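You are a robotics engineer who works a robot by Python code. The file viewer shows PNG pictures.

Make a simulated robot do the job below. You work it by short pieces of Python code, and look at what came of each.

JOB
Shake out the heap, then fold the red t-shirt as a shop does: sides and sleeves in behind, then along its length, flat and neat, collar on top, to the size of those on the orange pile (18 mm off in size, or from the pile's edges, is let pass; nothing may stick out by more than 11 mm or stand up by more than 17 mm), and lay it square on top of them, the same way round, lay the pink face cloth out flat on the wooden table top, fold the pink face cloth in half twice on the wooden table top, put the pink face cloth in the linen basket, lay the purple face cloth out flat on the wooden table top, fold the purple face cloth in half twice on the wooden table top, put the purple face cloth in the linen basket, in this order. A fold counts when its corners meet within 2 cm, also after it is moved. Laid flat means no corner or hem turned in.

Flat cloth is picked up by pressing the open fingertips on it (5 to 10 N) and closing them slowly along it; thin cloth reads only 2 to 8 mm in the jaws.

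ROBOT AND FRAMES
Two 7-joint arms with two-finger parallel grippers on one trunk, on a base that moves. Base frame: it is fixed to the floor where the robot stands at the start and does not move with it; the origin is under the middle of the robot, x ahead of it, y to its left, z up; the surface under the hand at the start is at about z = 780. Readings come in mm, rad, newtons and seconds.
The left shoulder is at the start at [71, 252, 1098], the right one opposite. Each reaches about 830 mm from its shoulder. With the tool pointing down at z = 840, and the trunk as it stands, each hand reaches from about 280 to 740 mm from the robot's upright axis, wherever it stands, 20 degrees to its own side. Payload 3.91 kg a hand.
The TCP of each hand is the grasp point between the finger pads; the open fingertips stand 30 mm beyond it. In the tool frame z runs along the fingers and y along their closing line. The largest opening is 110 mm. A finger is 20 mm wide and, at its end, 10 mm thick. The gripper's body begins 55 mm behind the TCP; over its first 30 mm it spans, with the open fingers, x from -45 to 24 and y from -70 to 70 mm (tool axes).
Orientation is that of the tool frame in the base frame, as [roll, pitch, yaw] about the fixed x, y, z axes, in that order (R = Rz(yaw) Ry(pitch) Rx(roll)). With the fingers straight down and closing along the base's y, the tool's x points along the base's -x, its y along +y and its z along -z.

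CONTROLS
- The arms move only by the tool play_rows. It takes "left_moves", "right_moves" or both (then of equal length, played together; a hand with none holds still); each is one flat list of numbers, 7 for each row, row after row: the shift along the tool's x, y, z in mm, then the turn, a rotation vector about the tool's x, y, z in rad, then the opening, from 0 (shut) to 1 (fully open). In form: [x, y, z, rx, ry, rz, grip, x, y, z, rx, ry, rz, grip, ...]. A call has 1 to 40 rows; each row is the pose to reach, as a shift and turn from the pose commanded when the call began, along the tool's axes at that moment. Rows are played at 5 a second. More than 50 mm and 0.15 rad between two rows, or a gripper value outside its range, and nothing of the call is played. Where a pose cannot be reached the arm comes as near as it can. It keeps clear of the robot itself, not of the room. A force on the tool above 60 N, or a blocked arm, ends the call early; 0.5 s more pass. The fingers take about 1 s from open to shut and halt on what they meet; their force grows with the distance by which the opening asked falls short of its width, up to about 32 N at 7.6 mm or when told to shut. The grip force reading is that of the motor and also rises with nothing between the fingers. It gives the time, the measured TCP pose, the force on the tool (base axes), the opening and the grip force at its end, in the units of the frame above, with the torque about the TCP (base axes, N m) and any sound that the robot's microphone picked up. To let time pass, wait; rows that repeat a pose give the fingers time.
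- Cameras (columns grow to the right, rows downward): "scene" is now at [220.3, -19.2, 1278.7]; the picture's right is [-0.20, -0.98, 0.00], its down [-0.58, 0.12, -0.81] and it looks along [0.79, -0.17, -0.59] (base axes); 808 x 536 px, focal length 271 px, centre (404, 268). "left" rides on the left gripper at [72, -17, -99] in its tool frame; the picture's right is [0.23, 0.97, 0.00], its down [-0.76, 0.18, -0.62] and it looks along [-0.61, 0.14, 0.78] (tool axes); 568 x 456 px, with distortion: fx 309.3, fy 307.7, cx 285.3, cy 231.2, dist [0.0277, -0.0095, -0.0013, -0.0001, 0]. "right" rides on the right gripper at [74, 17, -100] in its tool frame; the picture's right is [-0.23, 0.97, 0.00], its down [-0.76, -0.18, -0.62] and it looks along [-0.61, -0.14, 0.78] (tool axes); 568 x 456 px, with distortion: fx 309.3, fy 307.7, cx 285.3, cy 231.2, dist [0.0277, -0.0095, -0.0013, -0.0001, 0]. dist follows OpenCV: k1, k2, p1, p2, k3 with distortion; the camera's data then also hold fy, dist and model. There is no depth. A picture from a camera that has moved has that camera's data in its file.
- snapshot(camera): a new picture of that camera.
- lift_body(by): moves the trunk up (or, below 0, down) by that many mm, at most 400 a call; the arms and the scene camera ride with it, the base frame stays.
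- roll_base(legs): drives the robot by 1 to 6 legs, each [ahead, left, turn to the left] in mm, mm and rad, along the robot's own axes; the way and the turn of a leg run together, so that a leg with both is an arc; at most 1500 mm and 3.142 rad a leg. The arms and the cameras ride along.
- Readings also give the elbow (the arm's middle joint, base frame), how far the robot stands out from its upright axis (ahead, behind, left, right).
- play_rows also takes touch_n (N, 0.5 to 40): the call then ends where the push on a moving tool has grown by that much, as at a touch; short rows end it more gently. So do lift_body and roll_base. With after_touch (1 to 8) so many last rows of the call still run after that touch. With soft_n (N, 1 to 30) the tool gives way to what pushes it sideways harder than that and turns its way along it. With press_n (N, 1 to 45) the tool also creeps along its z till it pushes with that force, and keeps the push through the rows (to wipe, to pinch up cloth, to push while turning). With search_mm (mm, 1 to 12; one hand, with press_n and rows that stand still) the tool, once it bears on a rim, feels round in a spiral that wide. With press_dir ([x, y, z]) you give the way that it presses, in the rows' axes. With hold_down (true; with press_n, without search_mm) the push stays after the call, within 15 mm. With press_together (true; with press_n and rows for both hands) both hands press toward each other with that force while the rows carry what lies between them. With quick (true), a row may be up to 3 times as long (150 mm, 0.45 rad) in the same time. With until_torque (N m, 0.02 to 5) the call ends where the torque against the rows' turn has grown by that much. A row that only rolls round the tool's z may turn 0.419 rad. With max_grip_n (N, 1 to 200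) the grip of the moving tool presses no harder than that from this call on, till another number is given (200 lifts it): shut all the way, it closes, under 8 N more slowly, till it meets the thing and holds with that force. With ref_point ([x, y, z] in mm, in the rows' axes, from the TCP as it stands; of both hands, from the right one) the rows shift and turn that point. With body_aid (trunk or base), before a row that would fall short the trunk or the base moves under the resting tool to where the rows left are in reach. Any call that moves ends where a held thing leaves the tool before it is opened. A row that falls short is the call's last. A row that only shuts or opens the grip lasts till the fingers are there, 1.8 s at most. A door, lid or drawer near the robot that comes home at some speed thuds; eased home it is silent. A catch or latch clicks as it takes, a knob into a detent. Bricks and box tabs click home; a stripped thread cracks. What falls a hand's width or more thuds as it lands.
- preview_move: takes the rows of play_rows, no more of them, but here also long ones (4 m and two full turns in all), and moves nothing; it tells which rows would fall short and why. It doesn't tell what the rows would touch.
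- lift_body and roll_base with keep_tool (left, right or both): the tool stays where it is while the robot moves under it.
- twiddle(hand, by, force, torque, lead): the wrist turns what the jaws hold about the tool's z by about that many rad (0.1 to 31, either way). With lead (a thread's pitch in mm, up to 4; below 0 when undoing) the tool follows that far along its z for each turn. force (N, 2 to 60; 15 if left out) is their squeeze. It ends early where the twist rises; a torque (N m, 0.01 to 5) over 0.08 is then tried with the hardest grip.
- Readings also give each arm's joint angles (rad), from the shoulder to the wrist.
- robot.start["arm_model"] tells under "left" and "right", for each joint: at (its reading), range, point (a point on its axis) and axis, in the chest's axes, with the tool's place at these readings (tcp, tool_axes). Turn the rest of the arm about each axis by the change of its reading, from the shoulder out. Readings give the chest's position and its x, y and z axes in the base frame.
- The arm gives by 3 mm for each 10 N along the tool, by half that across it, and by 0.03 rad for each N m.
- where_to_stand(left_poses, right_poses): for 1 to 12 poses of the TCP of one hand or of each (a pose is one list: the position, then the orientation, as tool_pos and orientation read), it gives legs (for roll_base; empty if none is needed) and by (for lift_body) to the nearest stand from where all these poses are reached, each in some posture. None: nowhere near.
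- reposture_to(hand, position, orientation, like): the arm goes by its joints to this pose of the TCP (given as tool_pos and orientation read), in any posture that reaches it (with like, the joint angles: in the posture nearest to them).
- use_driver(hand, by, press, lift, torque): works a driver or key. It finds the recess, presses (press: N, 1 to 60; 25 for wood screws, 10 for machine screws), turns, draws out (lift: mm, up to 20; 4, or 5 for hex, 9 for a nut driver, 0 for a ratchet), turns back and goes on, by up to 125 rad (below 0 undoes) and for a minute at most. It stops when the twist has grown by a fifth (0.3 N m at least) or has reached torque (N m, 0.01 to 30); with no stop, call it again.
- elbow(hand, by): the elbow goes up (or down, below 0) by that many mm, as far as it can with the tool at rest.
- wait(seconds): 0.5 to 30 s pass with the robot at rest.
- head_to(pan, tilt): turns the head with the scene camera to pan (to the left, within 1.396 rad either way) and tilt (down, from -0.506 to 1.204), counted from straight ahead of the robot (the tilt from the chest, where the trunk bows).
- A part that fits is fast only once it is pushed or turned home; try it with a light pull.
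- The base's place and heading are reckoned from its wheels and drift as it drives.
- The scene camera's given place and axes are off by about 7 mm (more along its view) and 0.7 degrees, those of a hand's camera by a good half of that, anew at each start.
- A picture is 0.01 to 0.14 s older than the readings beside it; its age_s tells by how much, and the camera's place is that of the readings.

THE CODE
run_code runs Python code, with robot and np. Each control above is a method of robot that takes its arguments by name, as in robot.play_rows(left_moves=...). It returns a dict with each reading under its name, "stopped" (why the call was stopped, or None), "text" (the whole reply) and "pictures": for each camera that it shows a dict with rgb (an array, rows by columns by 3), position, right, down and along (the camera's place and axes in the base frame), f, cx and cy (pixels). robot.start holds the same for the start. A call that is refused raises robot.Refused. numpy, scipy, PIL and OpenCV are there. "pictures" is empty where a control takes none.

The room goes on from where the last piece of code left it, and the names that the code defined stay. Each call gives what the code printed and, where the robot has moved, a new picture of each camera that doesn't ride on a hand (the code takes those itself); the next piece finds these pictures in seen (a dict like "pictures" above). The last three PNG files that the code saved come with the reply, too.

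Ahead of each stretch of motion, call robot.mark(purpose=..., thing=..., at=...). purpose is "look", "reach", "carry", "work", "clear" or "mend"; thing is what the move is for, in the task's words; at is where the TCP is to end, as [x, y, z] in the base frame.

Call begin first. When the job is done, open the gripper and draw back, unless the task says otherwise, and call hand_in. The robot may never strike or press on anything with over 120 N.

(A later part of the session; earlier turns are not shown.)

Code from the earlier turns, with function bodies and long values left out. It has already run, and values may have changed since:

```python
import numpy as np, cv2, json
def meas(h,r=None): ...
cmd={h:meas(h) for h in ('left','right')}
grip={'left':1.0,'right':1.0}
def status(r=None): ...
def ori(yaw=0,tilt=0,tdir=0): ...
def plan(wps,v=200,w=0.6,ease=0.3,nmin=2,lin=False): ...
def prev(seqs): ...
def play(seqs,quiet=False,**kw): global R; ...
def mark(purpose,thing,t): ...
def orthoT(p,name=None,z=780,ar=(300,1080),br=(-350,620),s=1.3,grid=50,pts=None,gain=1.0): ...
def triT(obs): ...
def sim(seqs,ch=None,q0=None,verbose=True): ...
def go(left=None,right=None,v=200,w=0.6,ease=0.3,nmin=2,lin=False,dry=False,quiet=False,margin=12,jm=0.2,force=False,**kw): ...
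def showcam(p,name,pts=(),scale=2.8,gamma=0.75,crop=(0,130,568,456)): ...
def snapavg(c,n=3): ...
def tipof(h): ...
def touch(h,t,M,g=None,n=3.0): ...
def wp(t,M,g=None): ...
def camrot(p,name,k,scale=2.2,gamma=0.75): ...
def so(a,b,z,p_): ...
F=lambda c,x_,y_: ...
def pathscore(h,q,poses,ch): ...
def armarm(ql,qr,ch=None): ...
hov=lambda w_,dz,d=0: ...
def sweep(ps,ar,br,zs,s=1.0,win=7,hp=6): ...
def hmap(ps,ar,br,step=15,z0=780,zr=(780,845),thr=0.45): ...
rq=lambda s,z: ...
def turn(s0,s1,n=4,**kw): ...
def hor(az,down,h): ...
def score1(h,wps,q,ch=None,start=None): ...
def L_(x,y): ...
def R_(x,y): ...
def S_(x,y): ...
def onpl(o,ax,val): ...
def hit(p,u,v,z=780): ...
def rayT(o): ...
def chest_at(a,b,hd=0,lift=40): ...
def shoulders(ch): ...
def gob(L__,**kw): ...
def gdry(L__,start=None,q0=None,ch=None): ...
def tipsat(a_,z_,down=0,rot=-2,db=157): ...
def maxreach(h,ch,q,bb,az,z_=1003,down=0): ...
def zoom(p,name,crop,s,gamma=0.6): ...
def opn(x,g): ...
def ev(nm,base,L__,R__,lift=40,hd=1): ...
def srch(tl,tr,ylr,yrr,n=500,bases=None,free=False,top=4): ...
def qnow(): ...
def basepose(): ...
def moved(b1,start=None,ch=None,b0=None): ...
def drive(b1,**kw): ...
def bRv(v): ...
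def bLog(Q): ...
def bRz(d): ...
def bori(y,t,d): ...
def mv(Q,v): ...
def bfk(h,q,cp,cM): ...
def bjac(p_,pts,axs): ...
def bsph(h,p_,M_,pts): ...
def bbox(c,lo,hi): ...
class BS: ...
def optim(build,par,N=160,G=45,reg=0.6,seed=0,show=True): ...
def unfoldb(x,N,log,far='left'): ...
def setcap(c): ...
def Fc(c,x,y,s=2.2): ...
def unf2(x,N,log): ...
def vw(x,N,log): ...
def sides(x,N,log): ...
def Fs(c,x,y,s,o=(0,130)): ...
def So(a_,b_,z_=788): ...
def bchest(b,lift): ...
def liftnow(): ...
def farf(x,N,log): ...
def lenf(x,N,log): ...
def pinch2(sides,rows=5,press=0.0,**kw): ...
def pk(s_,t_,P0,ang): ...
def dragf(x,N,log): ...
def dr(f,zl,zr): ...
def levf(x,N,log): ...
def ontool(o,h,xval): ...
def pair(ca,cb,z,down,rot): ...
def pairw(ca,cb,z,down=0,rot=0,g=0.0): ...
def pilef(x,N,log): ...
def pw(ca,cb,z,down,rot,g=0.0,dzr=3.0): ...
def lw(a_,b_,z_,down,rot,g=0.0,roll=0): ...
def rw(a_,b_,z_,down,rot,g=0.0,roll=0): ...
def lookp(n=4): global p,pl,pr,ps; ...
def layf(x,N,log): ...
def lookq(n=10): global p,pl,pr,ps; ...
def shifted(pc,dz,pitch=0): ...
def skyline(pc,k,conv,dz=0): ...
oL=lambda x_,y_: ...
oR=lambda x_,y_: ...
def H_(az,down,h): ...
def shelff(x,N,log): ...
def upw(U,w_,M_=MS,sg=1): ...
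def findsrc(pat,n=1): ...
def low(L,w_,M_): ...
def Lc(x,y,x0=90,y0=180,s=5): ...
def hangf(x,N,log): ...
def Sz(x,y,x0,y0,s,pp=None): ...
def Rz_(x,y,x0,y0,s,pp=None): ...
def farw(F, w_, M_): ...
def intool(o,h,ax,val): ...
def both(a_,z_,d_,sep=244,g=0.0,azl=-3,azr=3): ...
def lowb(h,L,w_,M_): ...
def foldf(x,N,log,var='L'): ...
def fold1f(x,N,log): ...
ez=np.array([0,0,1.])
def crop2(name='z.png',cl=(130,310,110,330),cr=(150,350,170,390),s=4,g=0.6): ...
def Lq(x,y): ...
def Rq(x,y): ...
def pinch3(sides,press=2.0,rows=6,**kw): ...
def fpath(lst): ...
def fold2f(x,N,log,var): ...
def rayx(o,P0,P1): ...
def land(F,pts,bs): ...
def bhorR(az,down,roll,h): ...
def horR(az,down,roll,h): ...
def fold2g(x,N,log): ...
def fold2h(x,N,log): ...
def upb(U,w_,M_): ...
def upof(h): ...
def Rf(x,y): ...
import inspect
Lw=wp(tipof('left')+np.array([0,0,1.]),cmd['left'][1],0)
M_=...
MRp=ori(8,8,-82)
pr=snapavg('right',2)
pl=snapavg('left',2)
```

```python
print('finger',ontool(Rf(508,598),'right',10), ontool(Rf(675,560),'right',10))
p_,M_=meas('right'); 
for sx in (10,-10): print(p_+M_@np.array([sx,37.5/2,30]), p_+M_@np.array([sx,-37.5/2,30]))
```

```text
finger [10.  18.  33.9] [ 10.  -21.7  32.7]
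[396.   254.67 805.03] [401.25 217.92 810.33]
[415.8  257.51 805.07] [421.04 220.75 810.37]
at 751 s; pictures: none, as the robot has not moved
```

```python
mark('reach','pink face cloth',(408,241,816))
touch('right',(409,237,783),MRp,36/110,n=3.0)
status()
pr=snapavg('right',2); pl=snapavg('left',2)
showcam(pr,'r.png',crop=(0,0,568,456),scale=2)
camrot(pl,'l.png',1,2.2,1.0)
```

```text
right joints allow a turn about the tool's z of: [2.269, -4.014]|stops so far: 6|stopped in row 6 (right hand): the force on the tool changed by as much as was asked; the commanded pose now lies on the row's line, as far along as the tool got
right touch at [408.64 237.51 787.39] F [0.8 0.8 1.7] True
t 752.8 stopped stopped in row 6 (right hand): the force on the tool changed by as much as was asked; the commanded pose now lies on the row's line, as far along as the tool got
  left [301.9 218.9 805.6] z [ 0.87  0.15 -0.47] y [0.46 0.08 0.88] w 5.0 gf 32.1 F [ 2.  -1.8  1.4] elb [-107.  378.  869.] q [ 0.5   0.06 -0.93  1.7  -0.7  -1.05 -0.56]
  right [408.1 241.6 817.1] z [ 0.02 -0.14 -0.99] y [-0.14  0.98 -0.14] w 37.5 gf 0.0 F [0.8 0.8 1.7] elb [ 232.   16. 1053.] q [ 1.44 -0.09 -1.22  0.74  0.88 -1.58  0.92]
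at 753 s; pictures: scene, r.png, l.png
```

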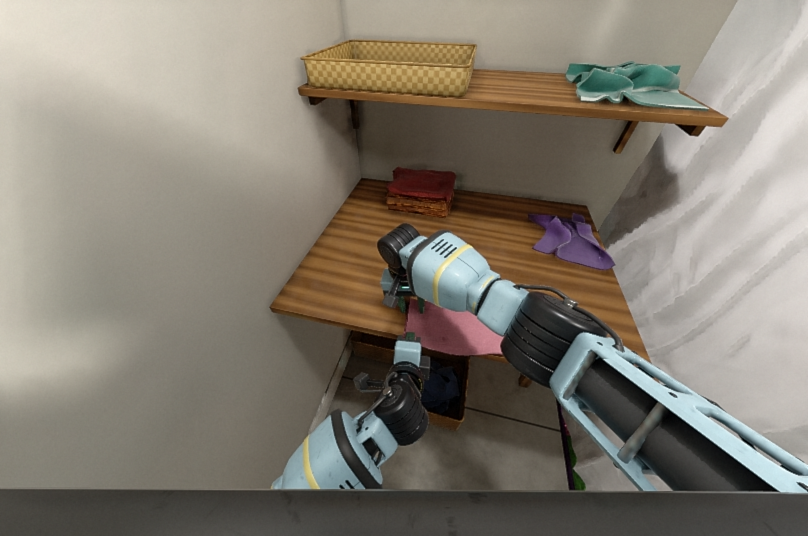

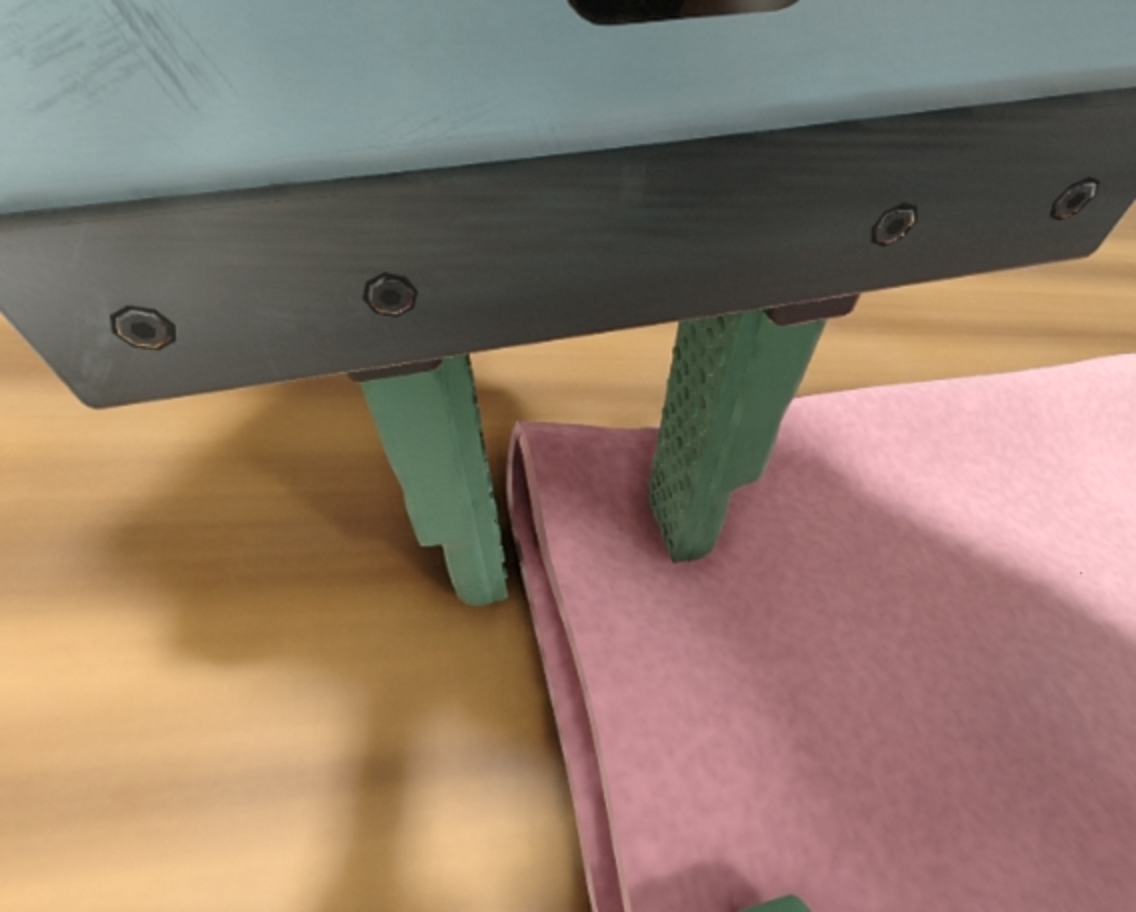

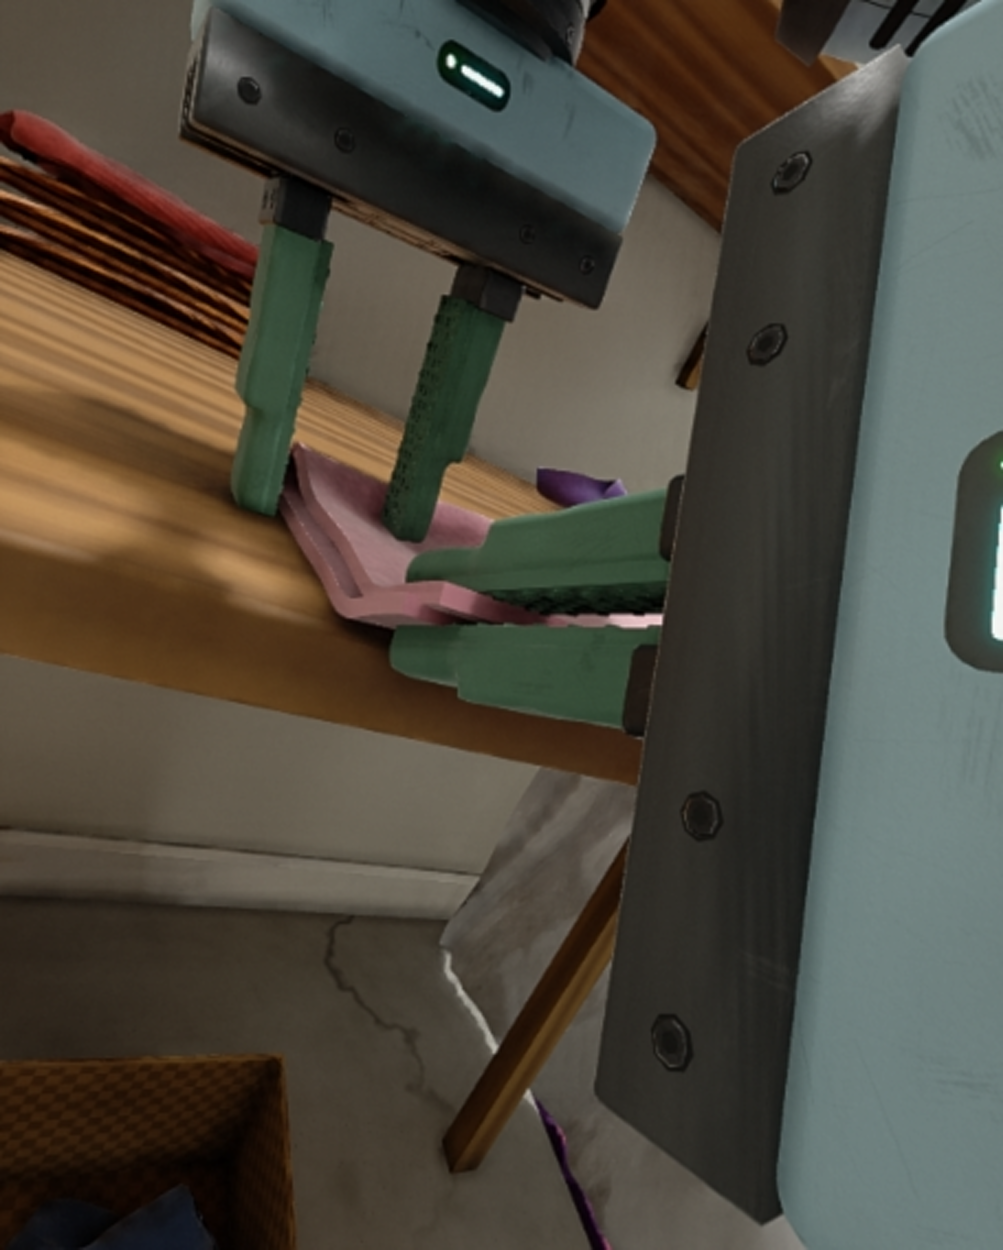

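```python
def pinch4(sides,press=1.5,more=1.5,step=3.6,wend=8,**kw):
    """slow pinch; the staying finger keeps its place; jaw orders lag the arm by a row"""
    seqs={}
    for h,sg in sides.items():
        p_,M_=cmd[h]; w0=grip[h]*110; n=max(2,int((w0-14)/step)); ws=list(np.linspace(w0,14,n+1))+[wend,wend,wend]; gs=[w0]+list(np.linspace(w0,14,n+1))+[0,0]
        o=[]
        for w_,g_ in zip(ws,gs):
            f_=(w0-w_)/2; o.append((p_+sg*M_[:,1]*f_-ez*(press+more*f_/((w0-wend)/2)),M_,g_/110))
        o.append(o[-1]); seqs[h]=o
    return play(seqs,**kw)
mark('work','pink face cloth',(410,227,816))
pinch4({'right':-1},press=1.5,more=1.5)
pr=snapavg('right',2); pl=snapavg('left',2)
showcam(pr,'r.png',crop=(0,0,568,456),scale=2)
camrot(pl,'l.png',1,2.2,1.0)
```

```text
right joints allow a turn about the tool's z of: [2.269, -4.014]|stops so far: 6
t 755.9 stopped None
  left [302.6 218.8 805.7] z [ 0.87  0.15 -0.46] y [0.46 0.08 0.89] w 5.0 gf 32.2 F [ 3.7 -2.   1. ] elb [-106.  378.  869.] q [ 0.51  0.06 -0.93  1.7  -0.7  -1.05 -0.56]
  right [408.8 228.4 818.3] z [ 0.02 -0.14 -0.99] y [-0.14  0.98 -0.14] w 6.5 gf 21.3 F [-2.1 -0.4  6.6] elb [ 237.    1. 1049.] q [ 1.43 -0.04 -1.21  0.81  0.88 -1.61  0.93]
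at 756 s; pictures: scene, r.png, l.png
```

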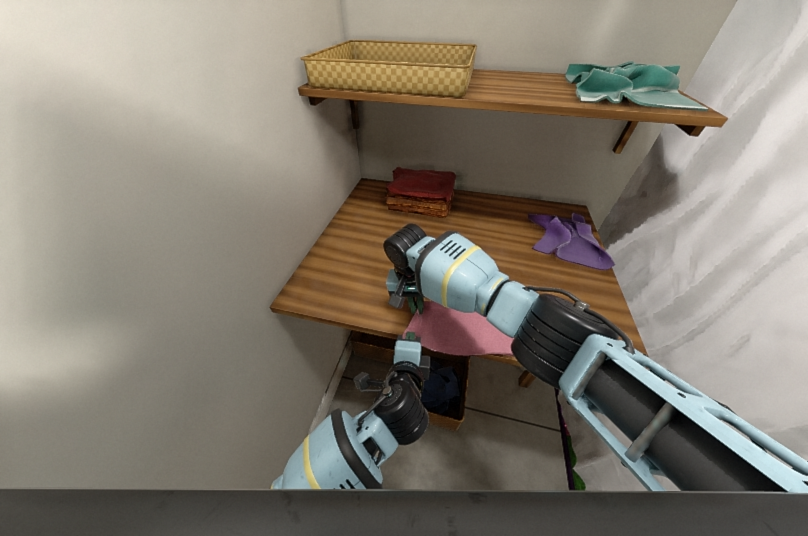

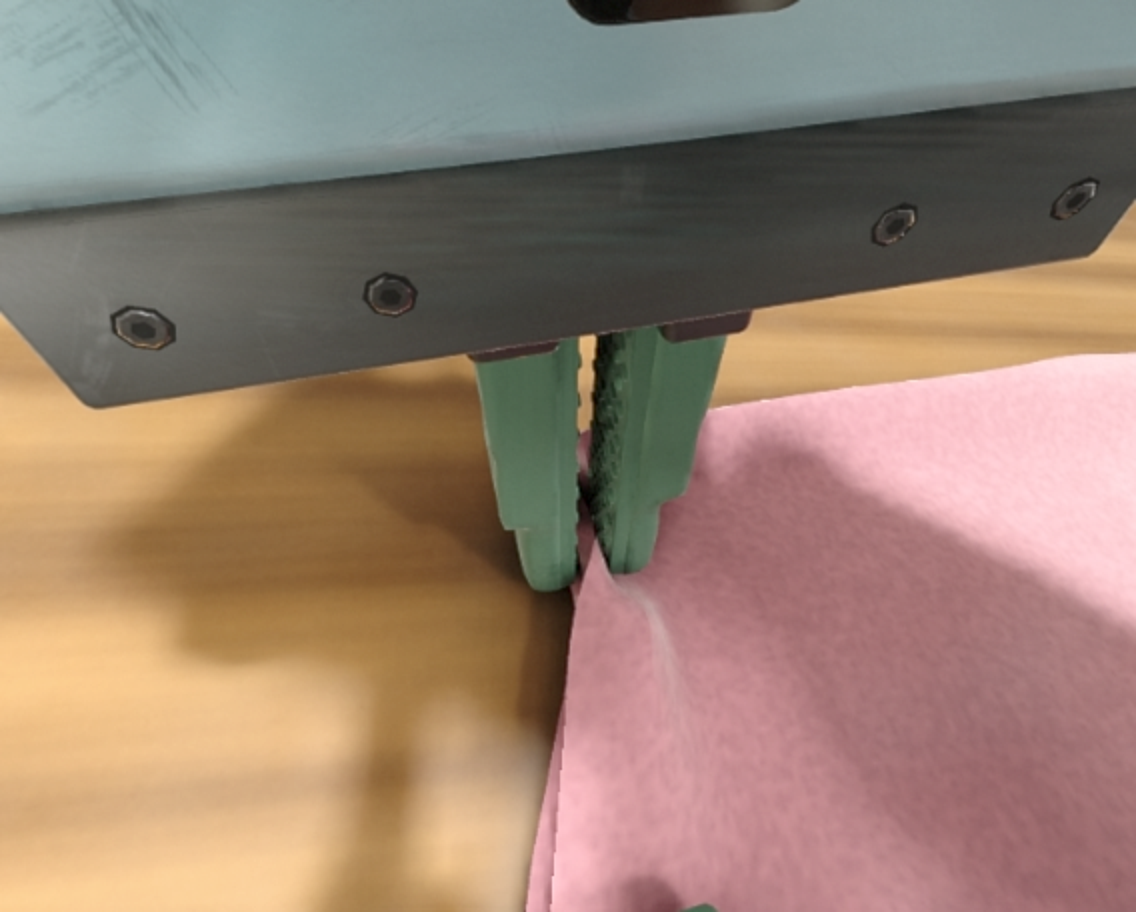

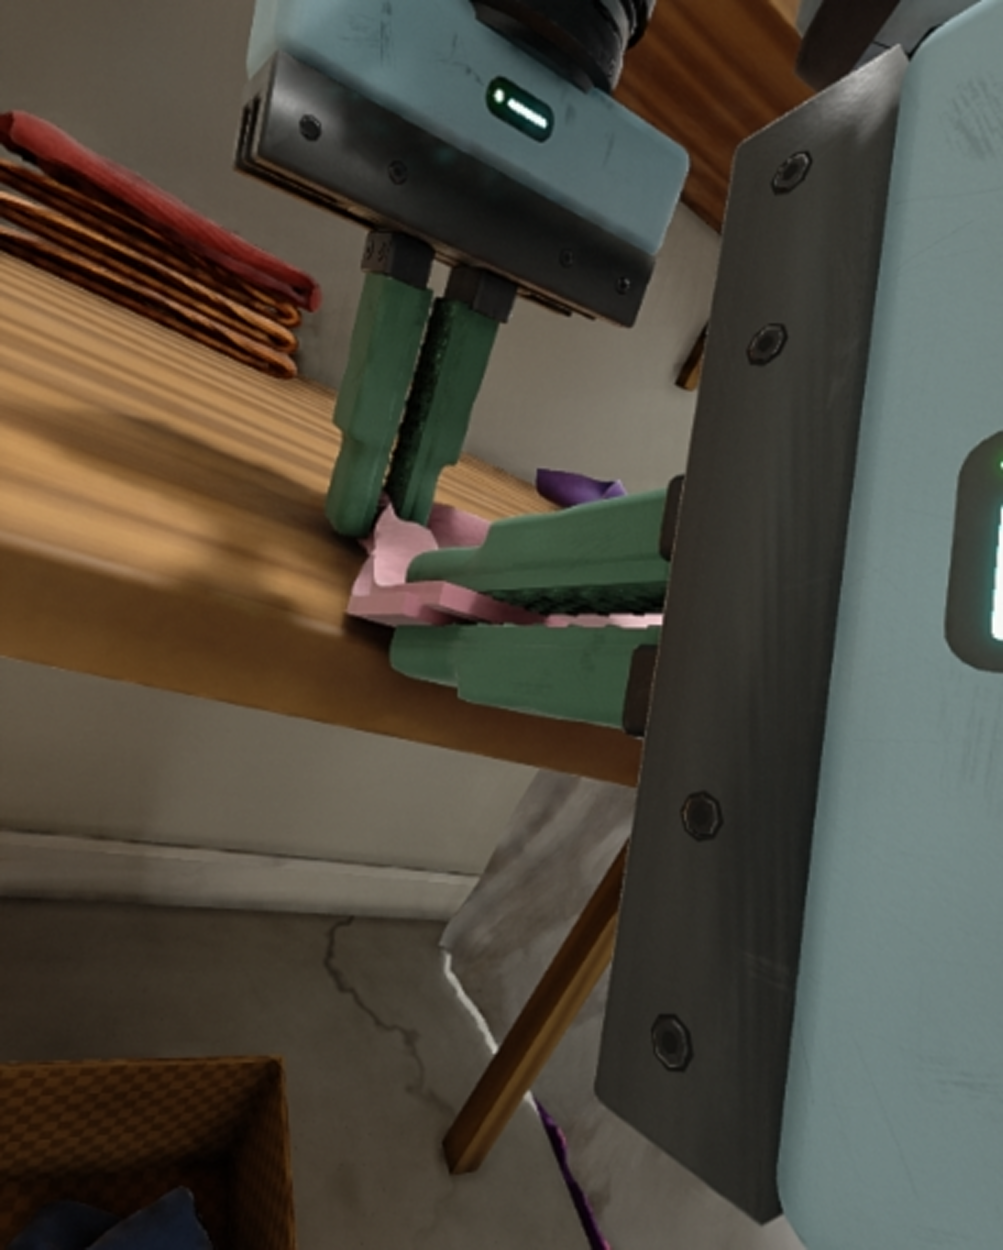

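```python
print(tipof('left'),tipof('right'),meas('right')[0]+30*meas('right')[1][:,2],basepose(),liftnow())
def fold2k(x,N,log):
    s=BS(N,log=log); o=np.zeros(N); s.j4=0.15; b0=basepose()
    def q(): 
        if log: print('    q',s.q['left'][0].round(2),s.q['right'][0].round(2))
    s.move(((o+334,o+212,o+848),bhorR(x['a2'],x['d2'],x['r2'],'left')),((o+411,o+222,o+842),(o+10,x['t2'],x['td2'])),n=6); q()
    s.base((o+b0[0],o+b0[1],b0[2]-x['dh']),n=3)
    s.move(((o+358,o+55,o+838),bhorR(x['a3'],x['d3'],o+125,'left')),((o+436,o+58,o+834),(o+4,x['t3']*0.75,o+85)),n=4); q()
    s.move(((o+374,o-12,o+810),bhorR(x['a4'],x['d4'],o+172,'left')),((o+453,o-10,o+808),(o+2,x['t3'],o+88)),n=6); q()
    s.move(((o+325,o-14,o+814),bhorR(x['a4'],x['d4'],o+172,'left')),((o+453,o-50,o+845),(o+2,x['t3'],o+88)),n=2); q()
    return s
par=dict(a2=(8,-15,25),d2=(15,0,45),r2=(65,40,95),t2=(5,-10,25),td2=(95,60,130),dh=(14,5,16),a3=(2,-15,15),d3=(15,0,40),a4=(1,-12,12),d4=(15,8,35),t3=(45,25,60))
x=optim(fold2k,par,N=120,G=30,reg=1.5)
```

```text
[328.12 223.29 791.09] [410.57 223.78 786.34] [409.29 224.07 788.61] [-146.89  107.33   16.02] 86.6619469026549
score 24.5 min 37.2 {'a2': 1.0, 'd2': 25.0, 'r2': 64.0, 't2': 6.0, 'td2': 95.0, 'dh': 16.0, 'a3': 2.0, 'd3': 21.0, 'a4': -12.0, 'd4': 8.0, 't3': 45.0}
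  move {} Lelb [-33. 465. 911.] Relb [ 256.  -66. 1041.] tips [334. 212. 848.] [411. 222. 842.]
    q [ 0.84  0.27 -1.25  1.87 -0.45 -1.2  -1.52] [ 1.4   0.16 -1.07  1.17  0.99 -1.6   0.94]
  base {} Lelb [ 61. 420. 911.] Relb [ 193. -170. 1041.] tips [344.  75. 848.] [421.  64. 842.]
  move {'arm': 44} Lelb [118. 353. 945.] Relb [ 160. -221. 1004.] tips [358.  55. 838.] [436.  58. 834.]
    q [ 1.07  0.07 -1.55  1.6  -0.48 -1.55 -2.17] [ 1.23  0.3  -0.86  1.2   1.25 -1.31  0.5 ]
  move {'ljm': 37} Lelb [145. 309. 977.] Relb [ 150. -239.  998.] tips [374. -12. 810.] [453. -10. 808.]
    q [ 1.23 -0.07 -1.91  1.28 -0.58 -1.35 -2.62] [ 1.19  0.35 -0.72  0.94  1.48 -1.3   0.15]
  move {'ljm': 37} Lelb [137. 314. 967.] Relb [ 146. -269. 1009.] tips [325. -14. 814.] [453. -50. 845.]
    q [ 1.19 -0.05 -1.94  1.41 -0.6  -1.48 -2.67] [ 1.2   0.44 -0.68  1.03  1.52 -1.38  0.18]
at 756 s; pictures: none, as the robot has not moved
```

```python
mark('work','pink face cloth',(410,230,872))
go(left=[wp((330,222,803),horR(9,28,6,'left'),0),wp((334,211,848),horR(4,24,64,'left'),0)],
   right=[wp((409,226,799),ori(8,6,-82),0),wp((410,228,843),ori(11,5,100),0)],v=90,w=0.65)
p=snapavg('scene',2); pr=snapavg('right',2); pl=snapavg('left',2)
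showcam(pr,'r.png',crop=(0,0,568,456),scale=2)
camrot(pl,'l.png',2,2.0,0.8)
zoom(p,'z.png',(340,220,560,400),5) if False else None
```

```text
sim left ikerr 0.1 jm 0.46 j2 {'wall': (71, 'elbow')} q [ 0.83  0.23 -1.25  1.84 -0.51 -1.24 -1.49] elb [-35. 454. 906.]
  sim right ikerr 0.2 jm 0.37 j6 {} q [ 1.41  0.13 -1.08  1.12  0.99 -1.61  0.92] elb [ 254.  -54. 1046.]
  arm-arm 44
left joints allow a turn about the tool's z of: [2.793, -1.745]|right joints allow a turn about the tool's z of: [2.443, -4.014]|stops so far: 6
t 758.6 stopped None
  left [307.6 209.6 860.6] z [ 0.91  0.06 -0.4 ] y [ 0.23 -0.89  0.4 ] w 5.0 gf 32.2 F [ 4.1 -1.1 -1. ] elb [-37. 453. 904.] q [ 0.82  0.23 -1.24  1.84 -0.53 -1.23 -1.5 ]
  right [410.1 225.2 871.8] z [-0.02  0.08 -1.  ] y [-0.19  0.98  0.09] w 6.0 gf 19.6 F [-2.2 -0.9 -0.7] elb [ 253.  -53. 1044.] q [ 1.41  0.12 -1.07  1.12  0.98 -1.62  0.91]
at 759 s; pictures: scene, r.png, l.png
```

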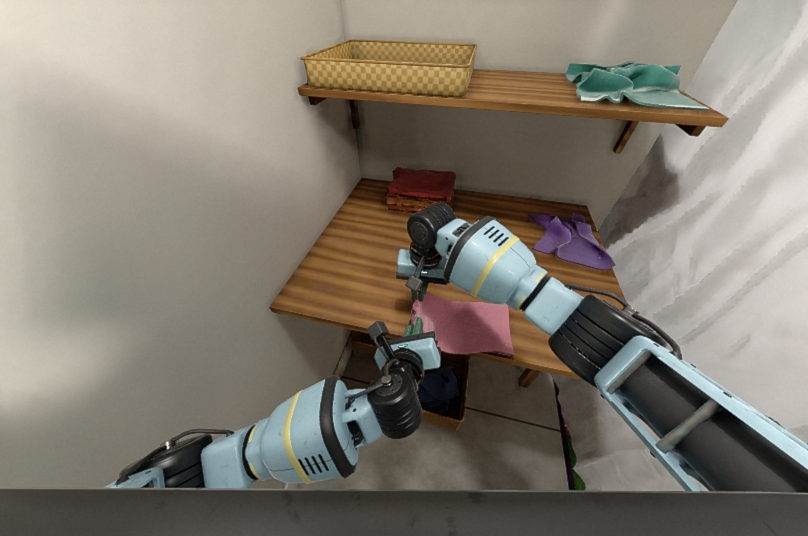

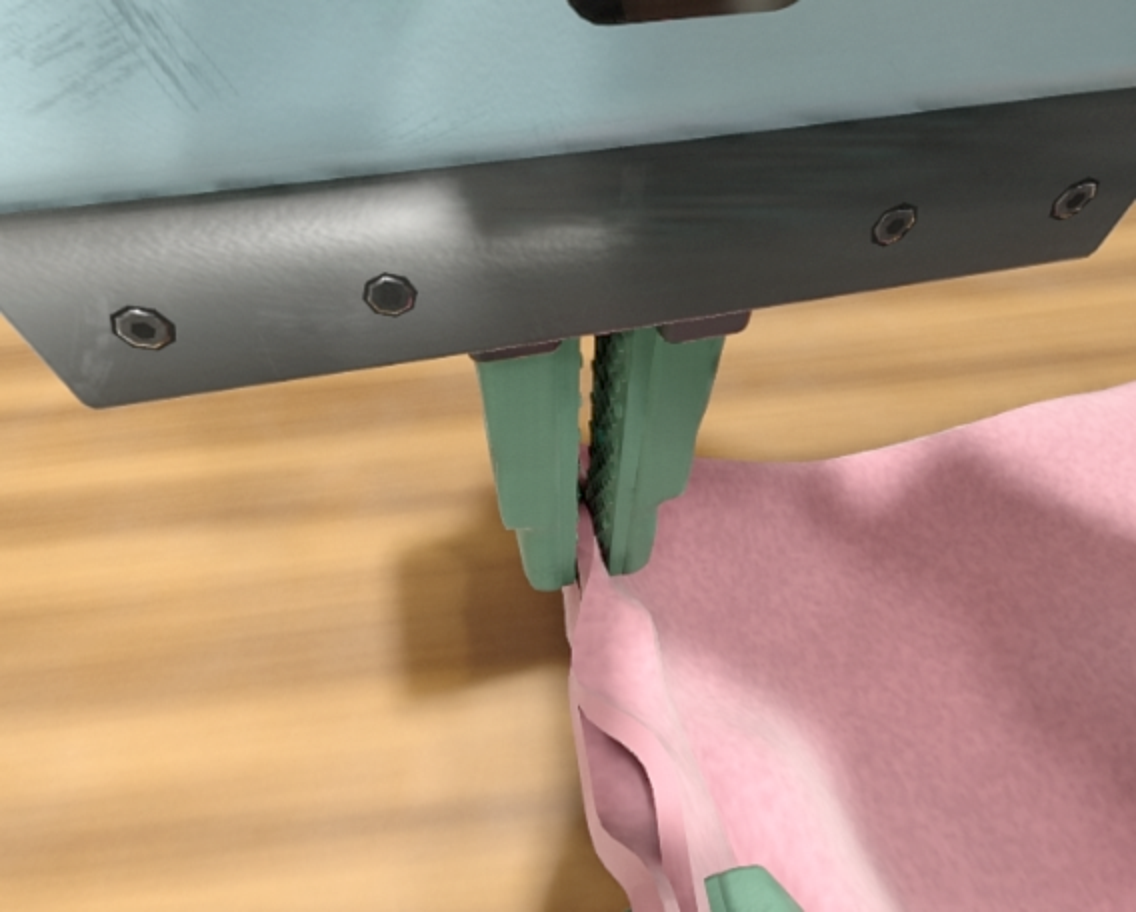

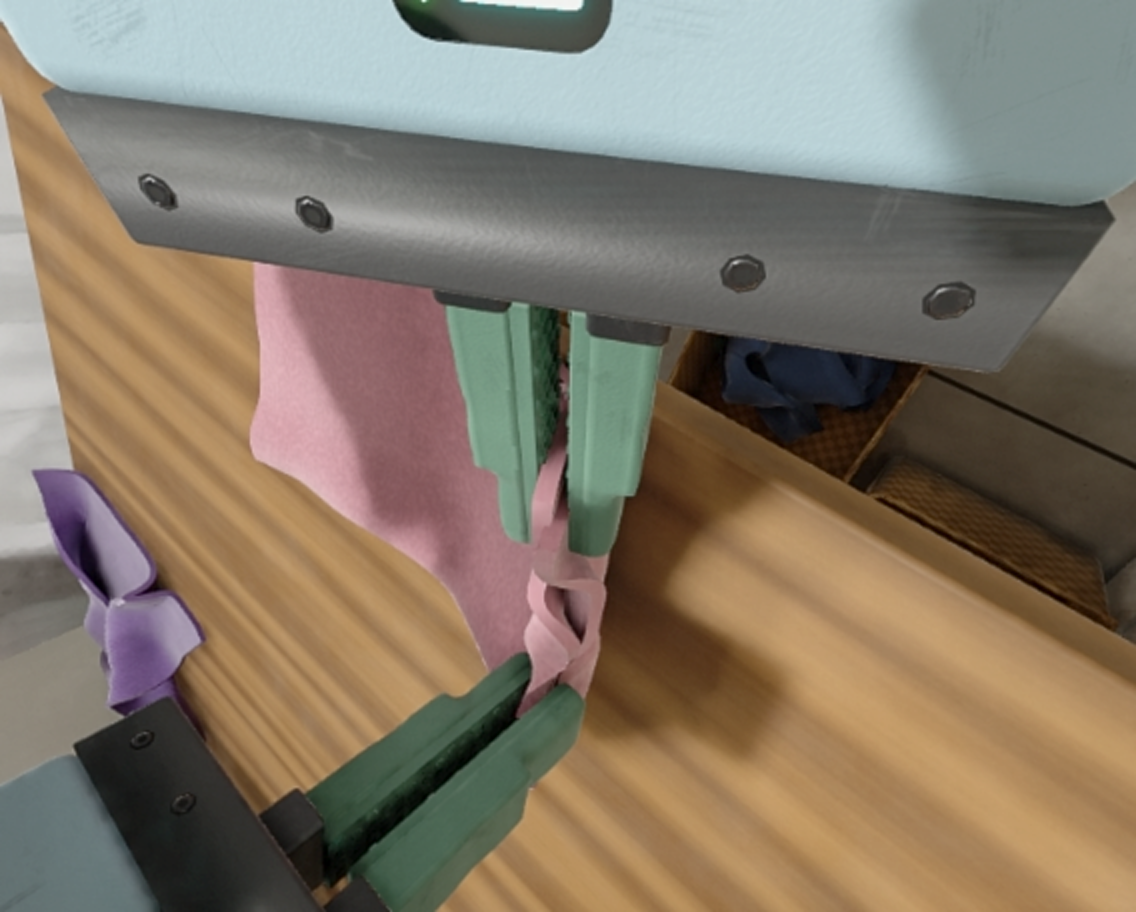

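```python
orthoT(p,'o.png',788,(280,560),(-100,330),2.4)
camrot(pl,'l.png',0,2.0,0.8)
```

```text
at 759 s; pictures: o.png, l.png
```

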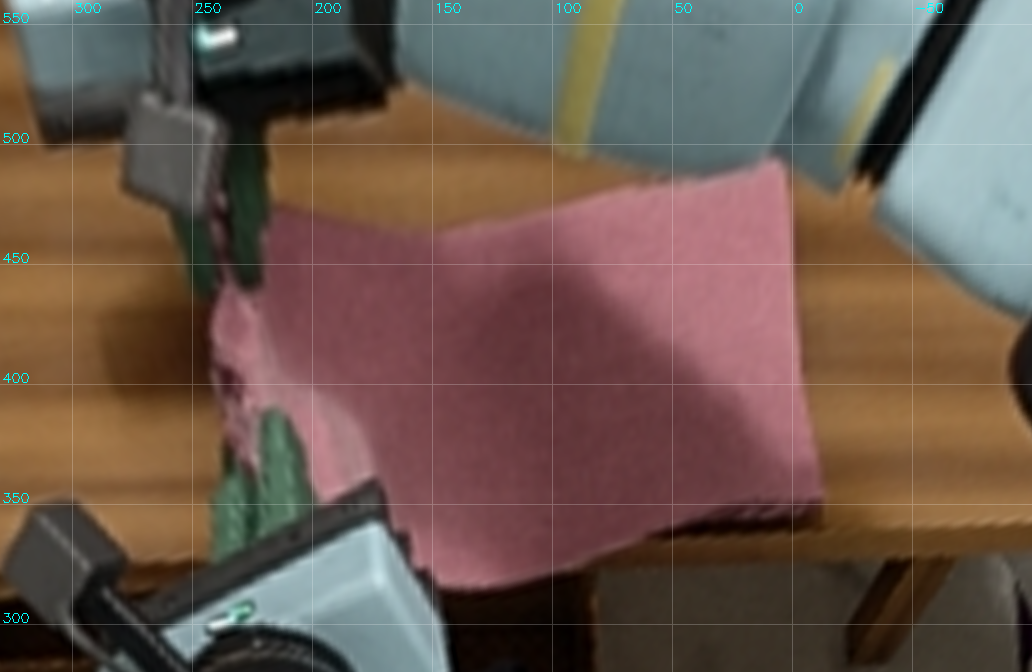

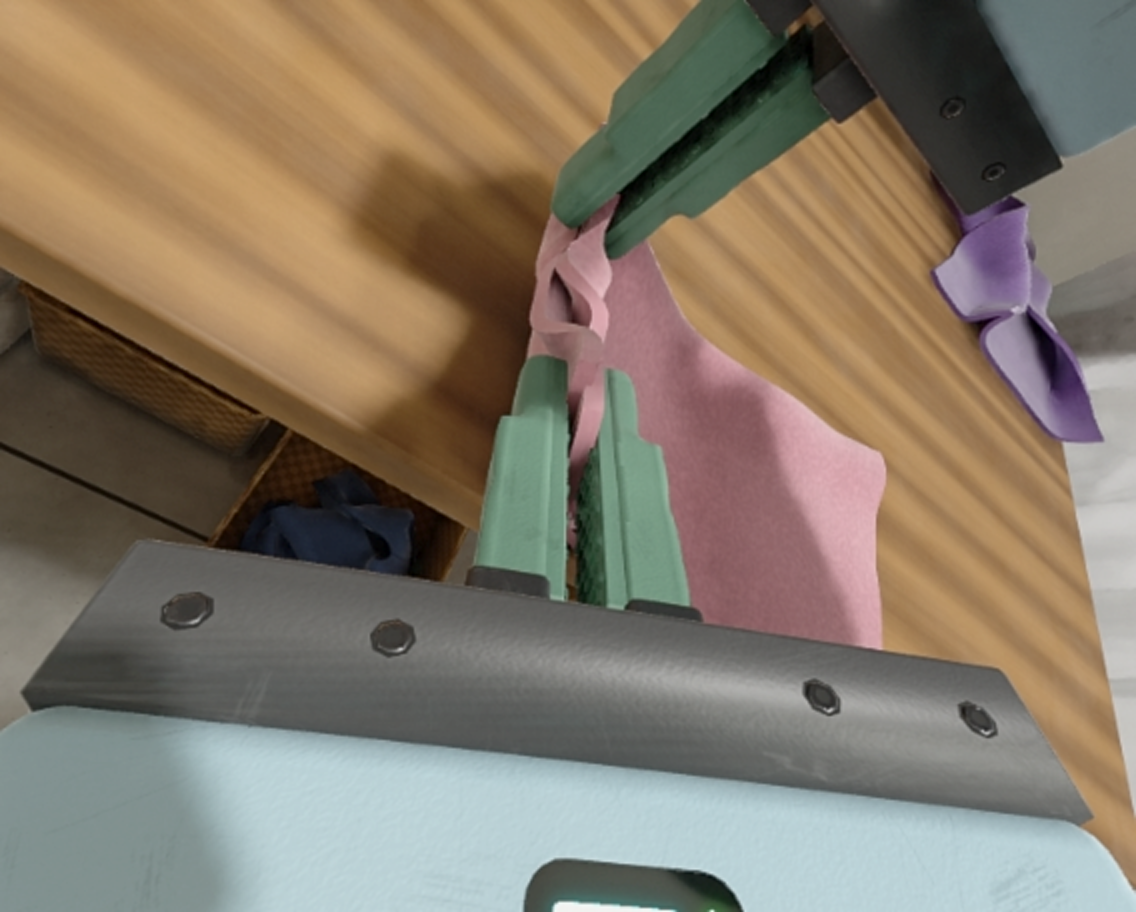

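```python
def fold2k(x,N,log):
    s=BS(N,log=log); o=np.zeros(N); s.j4=0.15; b0=basepose()
    def q(): 
        if log: print('    q',s.q['left'][0].round(2),s.q['right'][0].round(2))
    bl=95+x['dh']*8.55
    s.move(((o+338,bl,o+852),bhorR(x['a2'],x['d2'],x['r2'],'left')),((o+411,bl+8+x['dh']*1.0,o+846),(o+14,x['t2'],o+100)),n=4); q()
    s.base((o+b0[0],o+b0[1],b0[2]-x['dh']),n=3)
    s.move(((o+360,o+62,o+836),bhorR(x['a3'],x['d3'],o+130,'left')),((o+436,o+72,o+832),(o+7,x['t3']*0.75,o+97)),n=4); q()
    s.move(((o+376,o+8,o+810),bhorR(x['a4'],x['d4'],o+168,'left')),((o+455,o+16,o+808),(o+6,x['t3'],o+96)),n=6); q()
    s.move(((o+327,o+4,o+814),bhorR(x['a4'],x['d4'],o+168,'left')),((o+458,o-25,o+845),(o+6,x['t3'],o+96)),n=2); q()
    return s
par=dict(a2=(10,-10,25),d2=(15,0,45),r2=(95,85,105),t2=(15,0,30),dh=(9,0,13),a3=(4,-10,15),d3=(15,0,40),a4=(4,-6,12),d4=(14,8,35),t3=(48,25,60))
x=optim(fold2k,par,N=120,G=30,reg=1.5)
```

```text
score 21.5 min 31.9 {'a2': 10.0, 'd2': 18.0, 'r2': 95.0, 't2': 16.0, 'dh': 13.0, 'a3': 4.0, 'd3': 17.0, 'a4': -6.0, 'd4': 11.0, 't3': 48.0}
  move {} Lelb [ -7. 445. 918.] Relb [ 252.  -88. 1027.] tips [338. 206. 852.] [411. 227. 846.]
    q [ 0.92  0.19 -1.41  1.76 -0.64 -1.37 -1.82] [ 1.34  0.21 -0.98  1.23  1.05 -1.52  0.83]
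  base {} Lelb [ 65. 405. 918.] Relb [ 197. -173. 1027.] tips [348.  95. 852.] [424.  99. 846.]
  move {} Lelb [ 96. 349. 937.] Relb [ 180. -202. 1006.] tips [360.  62. 836.] [436.  72. 832.]
    q [ 1.03  0.02 -1.55  1.51 -0.59 -1.51 -2.24] [ 1.24  0.29 -0.81  1.09  1.33 -1.39  0.41]
  move {'ljm': 32} Lelb [121. 315. 964.] Relb [ 174. -213. 1003.] tips [376.   8. 810.] [455.  16. 808.]
    q [ 1.16 -0.09 -1.8   1.27 -0.58 -1.36 -2.65] [ 1.21  0.31 -0.67  0.82  1.52 -1.39  0.06]
  move {'ljm': 32} Lelb [110. 319. 953.] Relb [ 172. -243. 1013.] tips [327.   4. 814.] [458. -25. 845.]
    q [ 1.12 -0.08 -1.83  1.4  -0.61 -1.49 -2.69] [ 1.23  0.4  -0.64  0.91  1.56 -1.47  0.1 ]
at 759 s; pictures: none, as the robot has not moved
```

```python
mark('work','pink face cloth',(424,99,876))
go(left=[wp((338,206,852),horR(10,18,95,'left'),0)],right=[wp((411,225,846),ori(14,16,100),0)],v=90,w=0.7,quiet=True)
b0=basepose(); drive((b0[0],b0[1],b0[2]-13))
print(tipof('left'),tipof('right'))
p=snapavg('scene',2); pr=snapavg('right',2); pl=snapavg('left',2)
showcam(pr,'r.png',crop=(0,0,568,456),scale=2)
camrot(pl,'l.png',0,2.0,0.8)
orthoT(p,'o.png',788,(280,560),(-100,330),2.4)
```

```text
left joints allow a turn about the tool's z of: [2.269, -2.618]|right joints allow a turn about the tool's z of: [2.618, -3.84]|stops so far: 6
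t 761.6 stopped None
  left [319.1  97.3 861. ] z [ 0.95 -0.05 -0.3 ] y [-0.08 -0.99 -0.09] w 5.0 gf 32.3 F [ 1.2 -2.1 -0.8] elb [ 66. 406. 920.] q [ 0.93  0.19 -1.42  1.75 -0.64 -1.37 -1.81]
  right [421.9  90.4 873.9] z [ 0.01  0.27 -0.96] y [-0.02  0.96  0.27] w 6.0 gf 19.2 F [-0.   0.3  0.1] elb [ 196. -171. 1027.] q [ 1.34  0.22 -0.98  1.22  1.05 -1.52  0.82]
base [-148.7   110.73] 0.058 [620.0, 280.0, 340.0, 380.0] chest [-123.18  111.24 1202.8 ] [ 0.94  0.05 -0.34] [-453.0, 61.0]
pose [-148.7  110.7    3.3]
[347.66  95.71 851.92] [422.2   98.53 845.01]
at 762 s; pictures: scene, r.png, l.png, o.png
```

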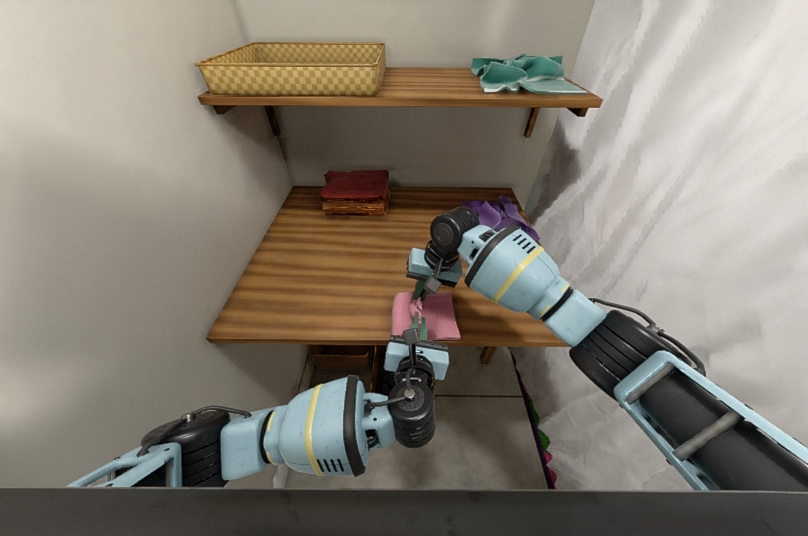

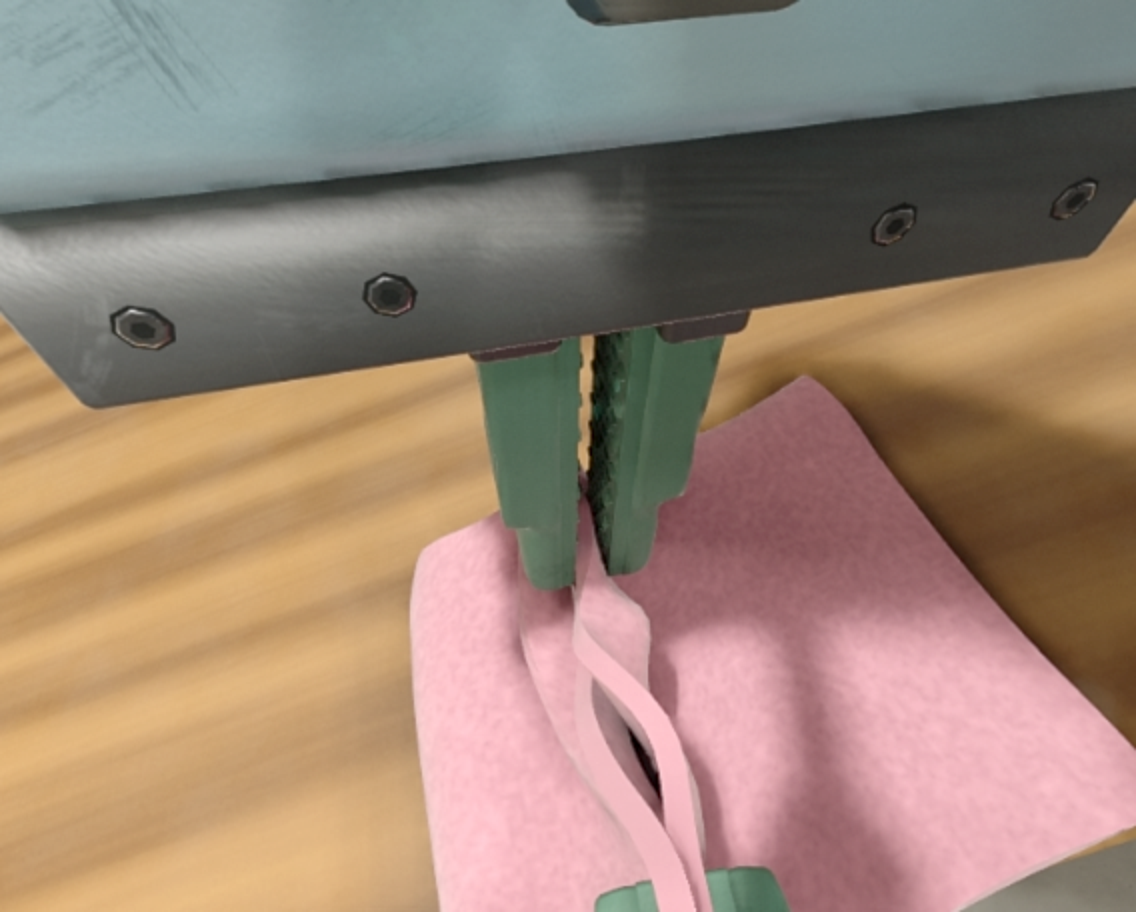

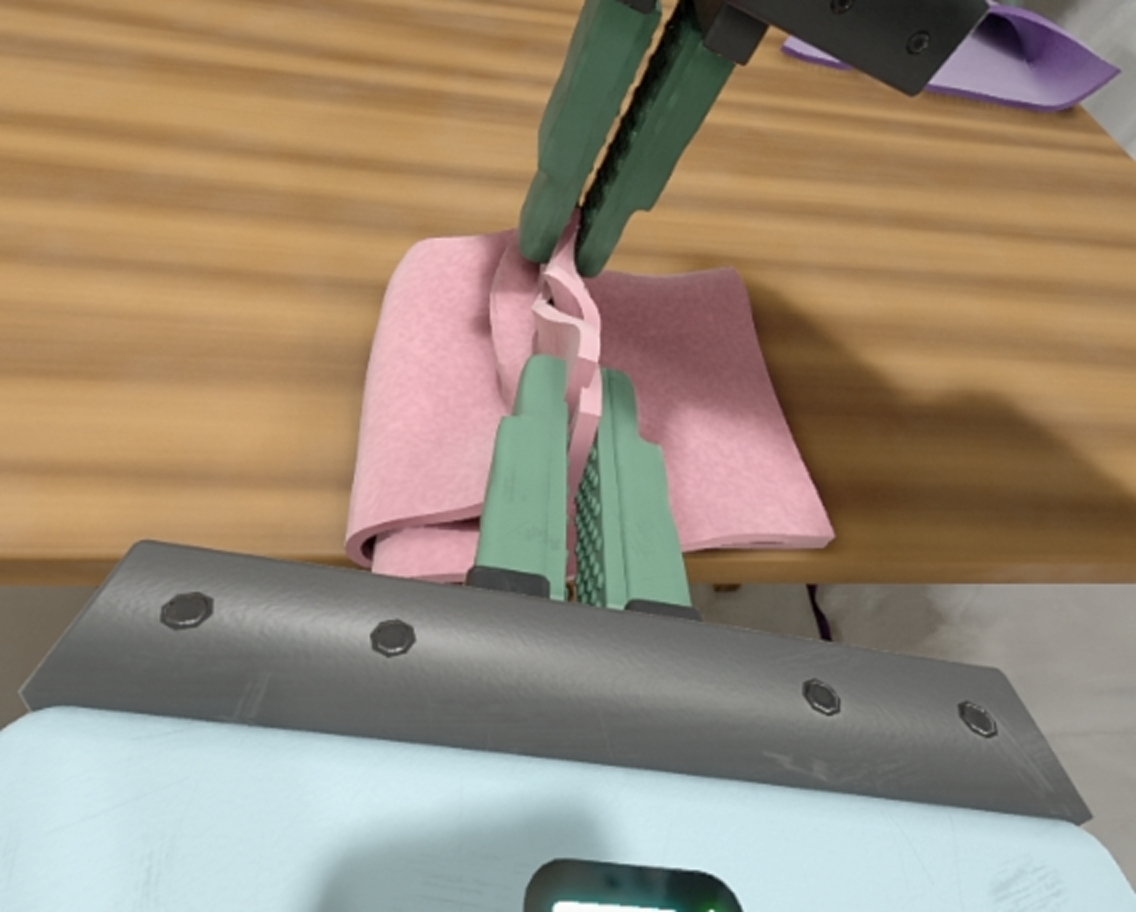

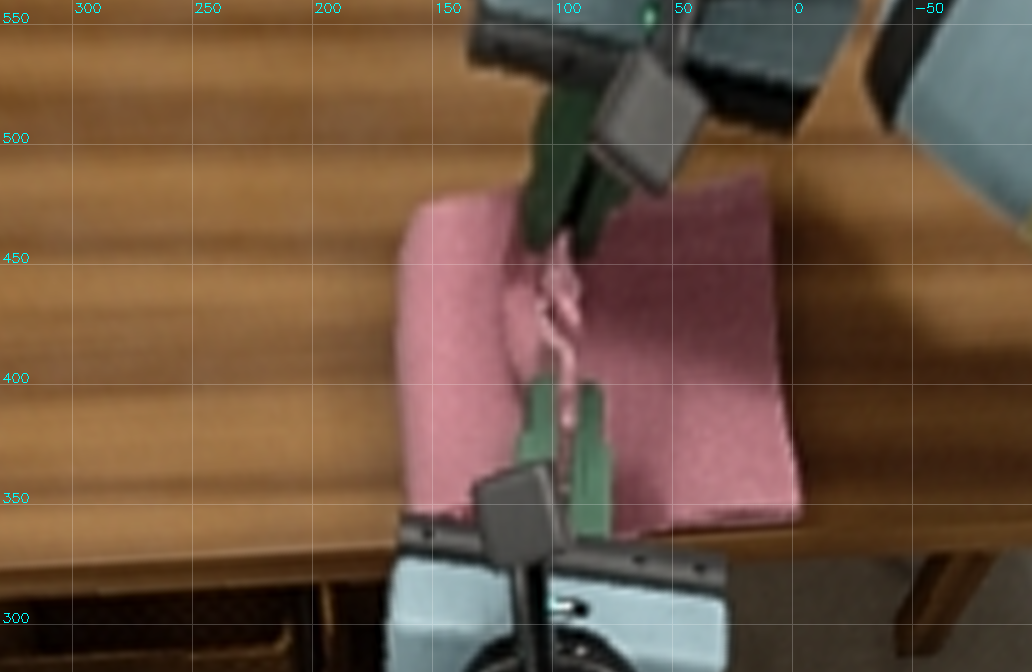

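```python
def L0(x,y,s=2.0): return (pl,(x+0.5)/s-0.5,(y+0.5)/s-0.5)
print(Rf(1,1)[1:])
```

```text
(566.75, 454.75)
at 762 s; pictures: none, as the robot has not moved
```

```python
print('near corner L',onpl(L0(833,538),2,792), 'far L',onpl(L0(735,268),2,798),'far R',onpl(Rf(805,376),2,800),triT([L0(735,268),Rf(805,376)]))
print('hem R',onpl(Rf(960,550),2,794),onpl(Rf(1130,742),2,792),'near edge R',onpl(Rf(1130,826),2,792),onpl(Rf(960,908),2,792))
print('hem L',onpl(L0(785,420),2,794),'near edge L',onpl(L0(690,540),2,792),onpl(L0(420,575),2,790))
print('apex near',onpl(L0(346,548),2,802),'apex far L',onpl(L0(415,243),2,808),'R',onpl(Rf(420,553),2,808))
print('table edge L',onpl(L0(900,568),2,780),onpl(L0(200,548),2,780))
```

```text
near corner L [337.6   0.8 792. ] far L [468.2  16.4 798. ] far R [479.6  15.  800. ] (array([498.1,   4.5, 775.6]), [1.0, 1.0])
hem R [410.2   3.8 794. ] [359.2  -3.1 792. ] near edge R [345.4   7.5 792. ] [339.5  46.6 792. ]
hem L [386.2   8.4 794. ] near edge L [333.9  51.  792. ] [318.4 135.9 790. ]
apex near [320.5 155.8 802. ] apex far L [449.7 152.8 808. ] R [456.1 153.8 808. ]
table edge L [333.5 -29.2 780. ] [328.6 204.2 780. ]
at 762 s; pictures: none, as the robot has not moved
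```

```python
mark('work','pink face cloth',(446,18,835))
go(left=[wp((359,66,838),horR(3,17,128,'left'),0),wp((368,31,818),horR(-3,12,160,'left'),0)],
   right=[wp((434,72,832),ori(7,33,97),0),wp((445,39,815),ori(6,46,96),0)],v=90,w=0.65)
print(tipof('left'),tipof('right'))
p=snapavg('scene',2); pr=snapavg('right',2); pl=snapavg('left',2)
showcam(pr,'r.png',crop=(0,0,568,456),scale=2)
camrot(pl,'l.png',-1,2.2,0.8)
orthoT(p,'o.png',792,(280,560),(-100,330),2.4)
```

```text
sim left ikerr 0.1 jm 0.36 j2 {'table': (63, 'body')} q [ 1.15 -0.04 -1.76  1.36 -0.57 -1.42 -2.57] elb [116. 333. 960.]
  sim right ikerr 0.1 jm 0.5 j6 {'table': (52, 'body')} q [ 1.19  0.31 -0.69  0.94  1.48 -1.37  0.17] elb [ 168. -210.  997.]
  arm-arm 56
left joints allow a turn about the tool's z of: [0.873, -3.84]|right joints allow a turn about the tool's z of: [2.793, -3.142]|stops so far: 6
t 764.3 stopped None
  left [339.   32.5 824.3] z [ 0.98 -0.05 -0.21] y [-0.22 -0.33 -0.92] w 5.0 gf 32.2 F [ 0.2 -2.1 -0.6] elb [115. 334. 958.] q [ 1.14 -0.04 -1.74  1.36 -0.58 -1.41 -2.58]
  right [446.9  16.9 835.9] z [-0.08  0.72 -0.69] y [-0.07  0.69  0.72] w 5.0 gf 32.0 F [1.1 0.4 0. ] elb [ 167. -210.  996.] q [ 1.18  0.31 -0.68  0.94  1.46 -1.38  0.17]
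[368.  31. 818.] [445.  39. 815.]
at 764 s; pictures: scene, r.png, l.png, o.png
```

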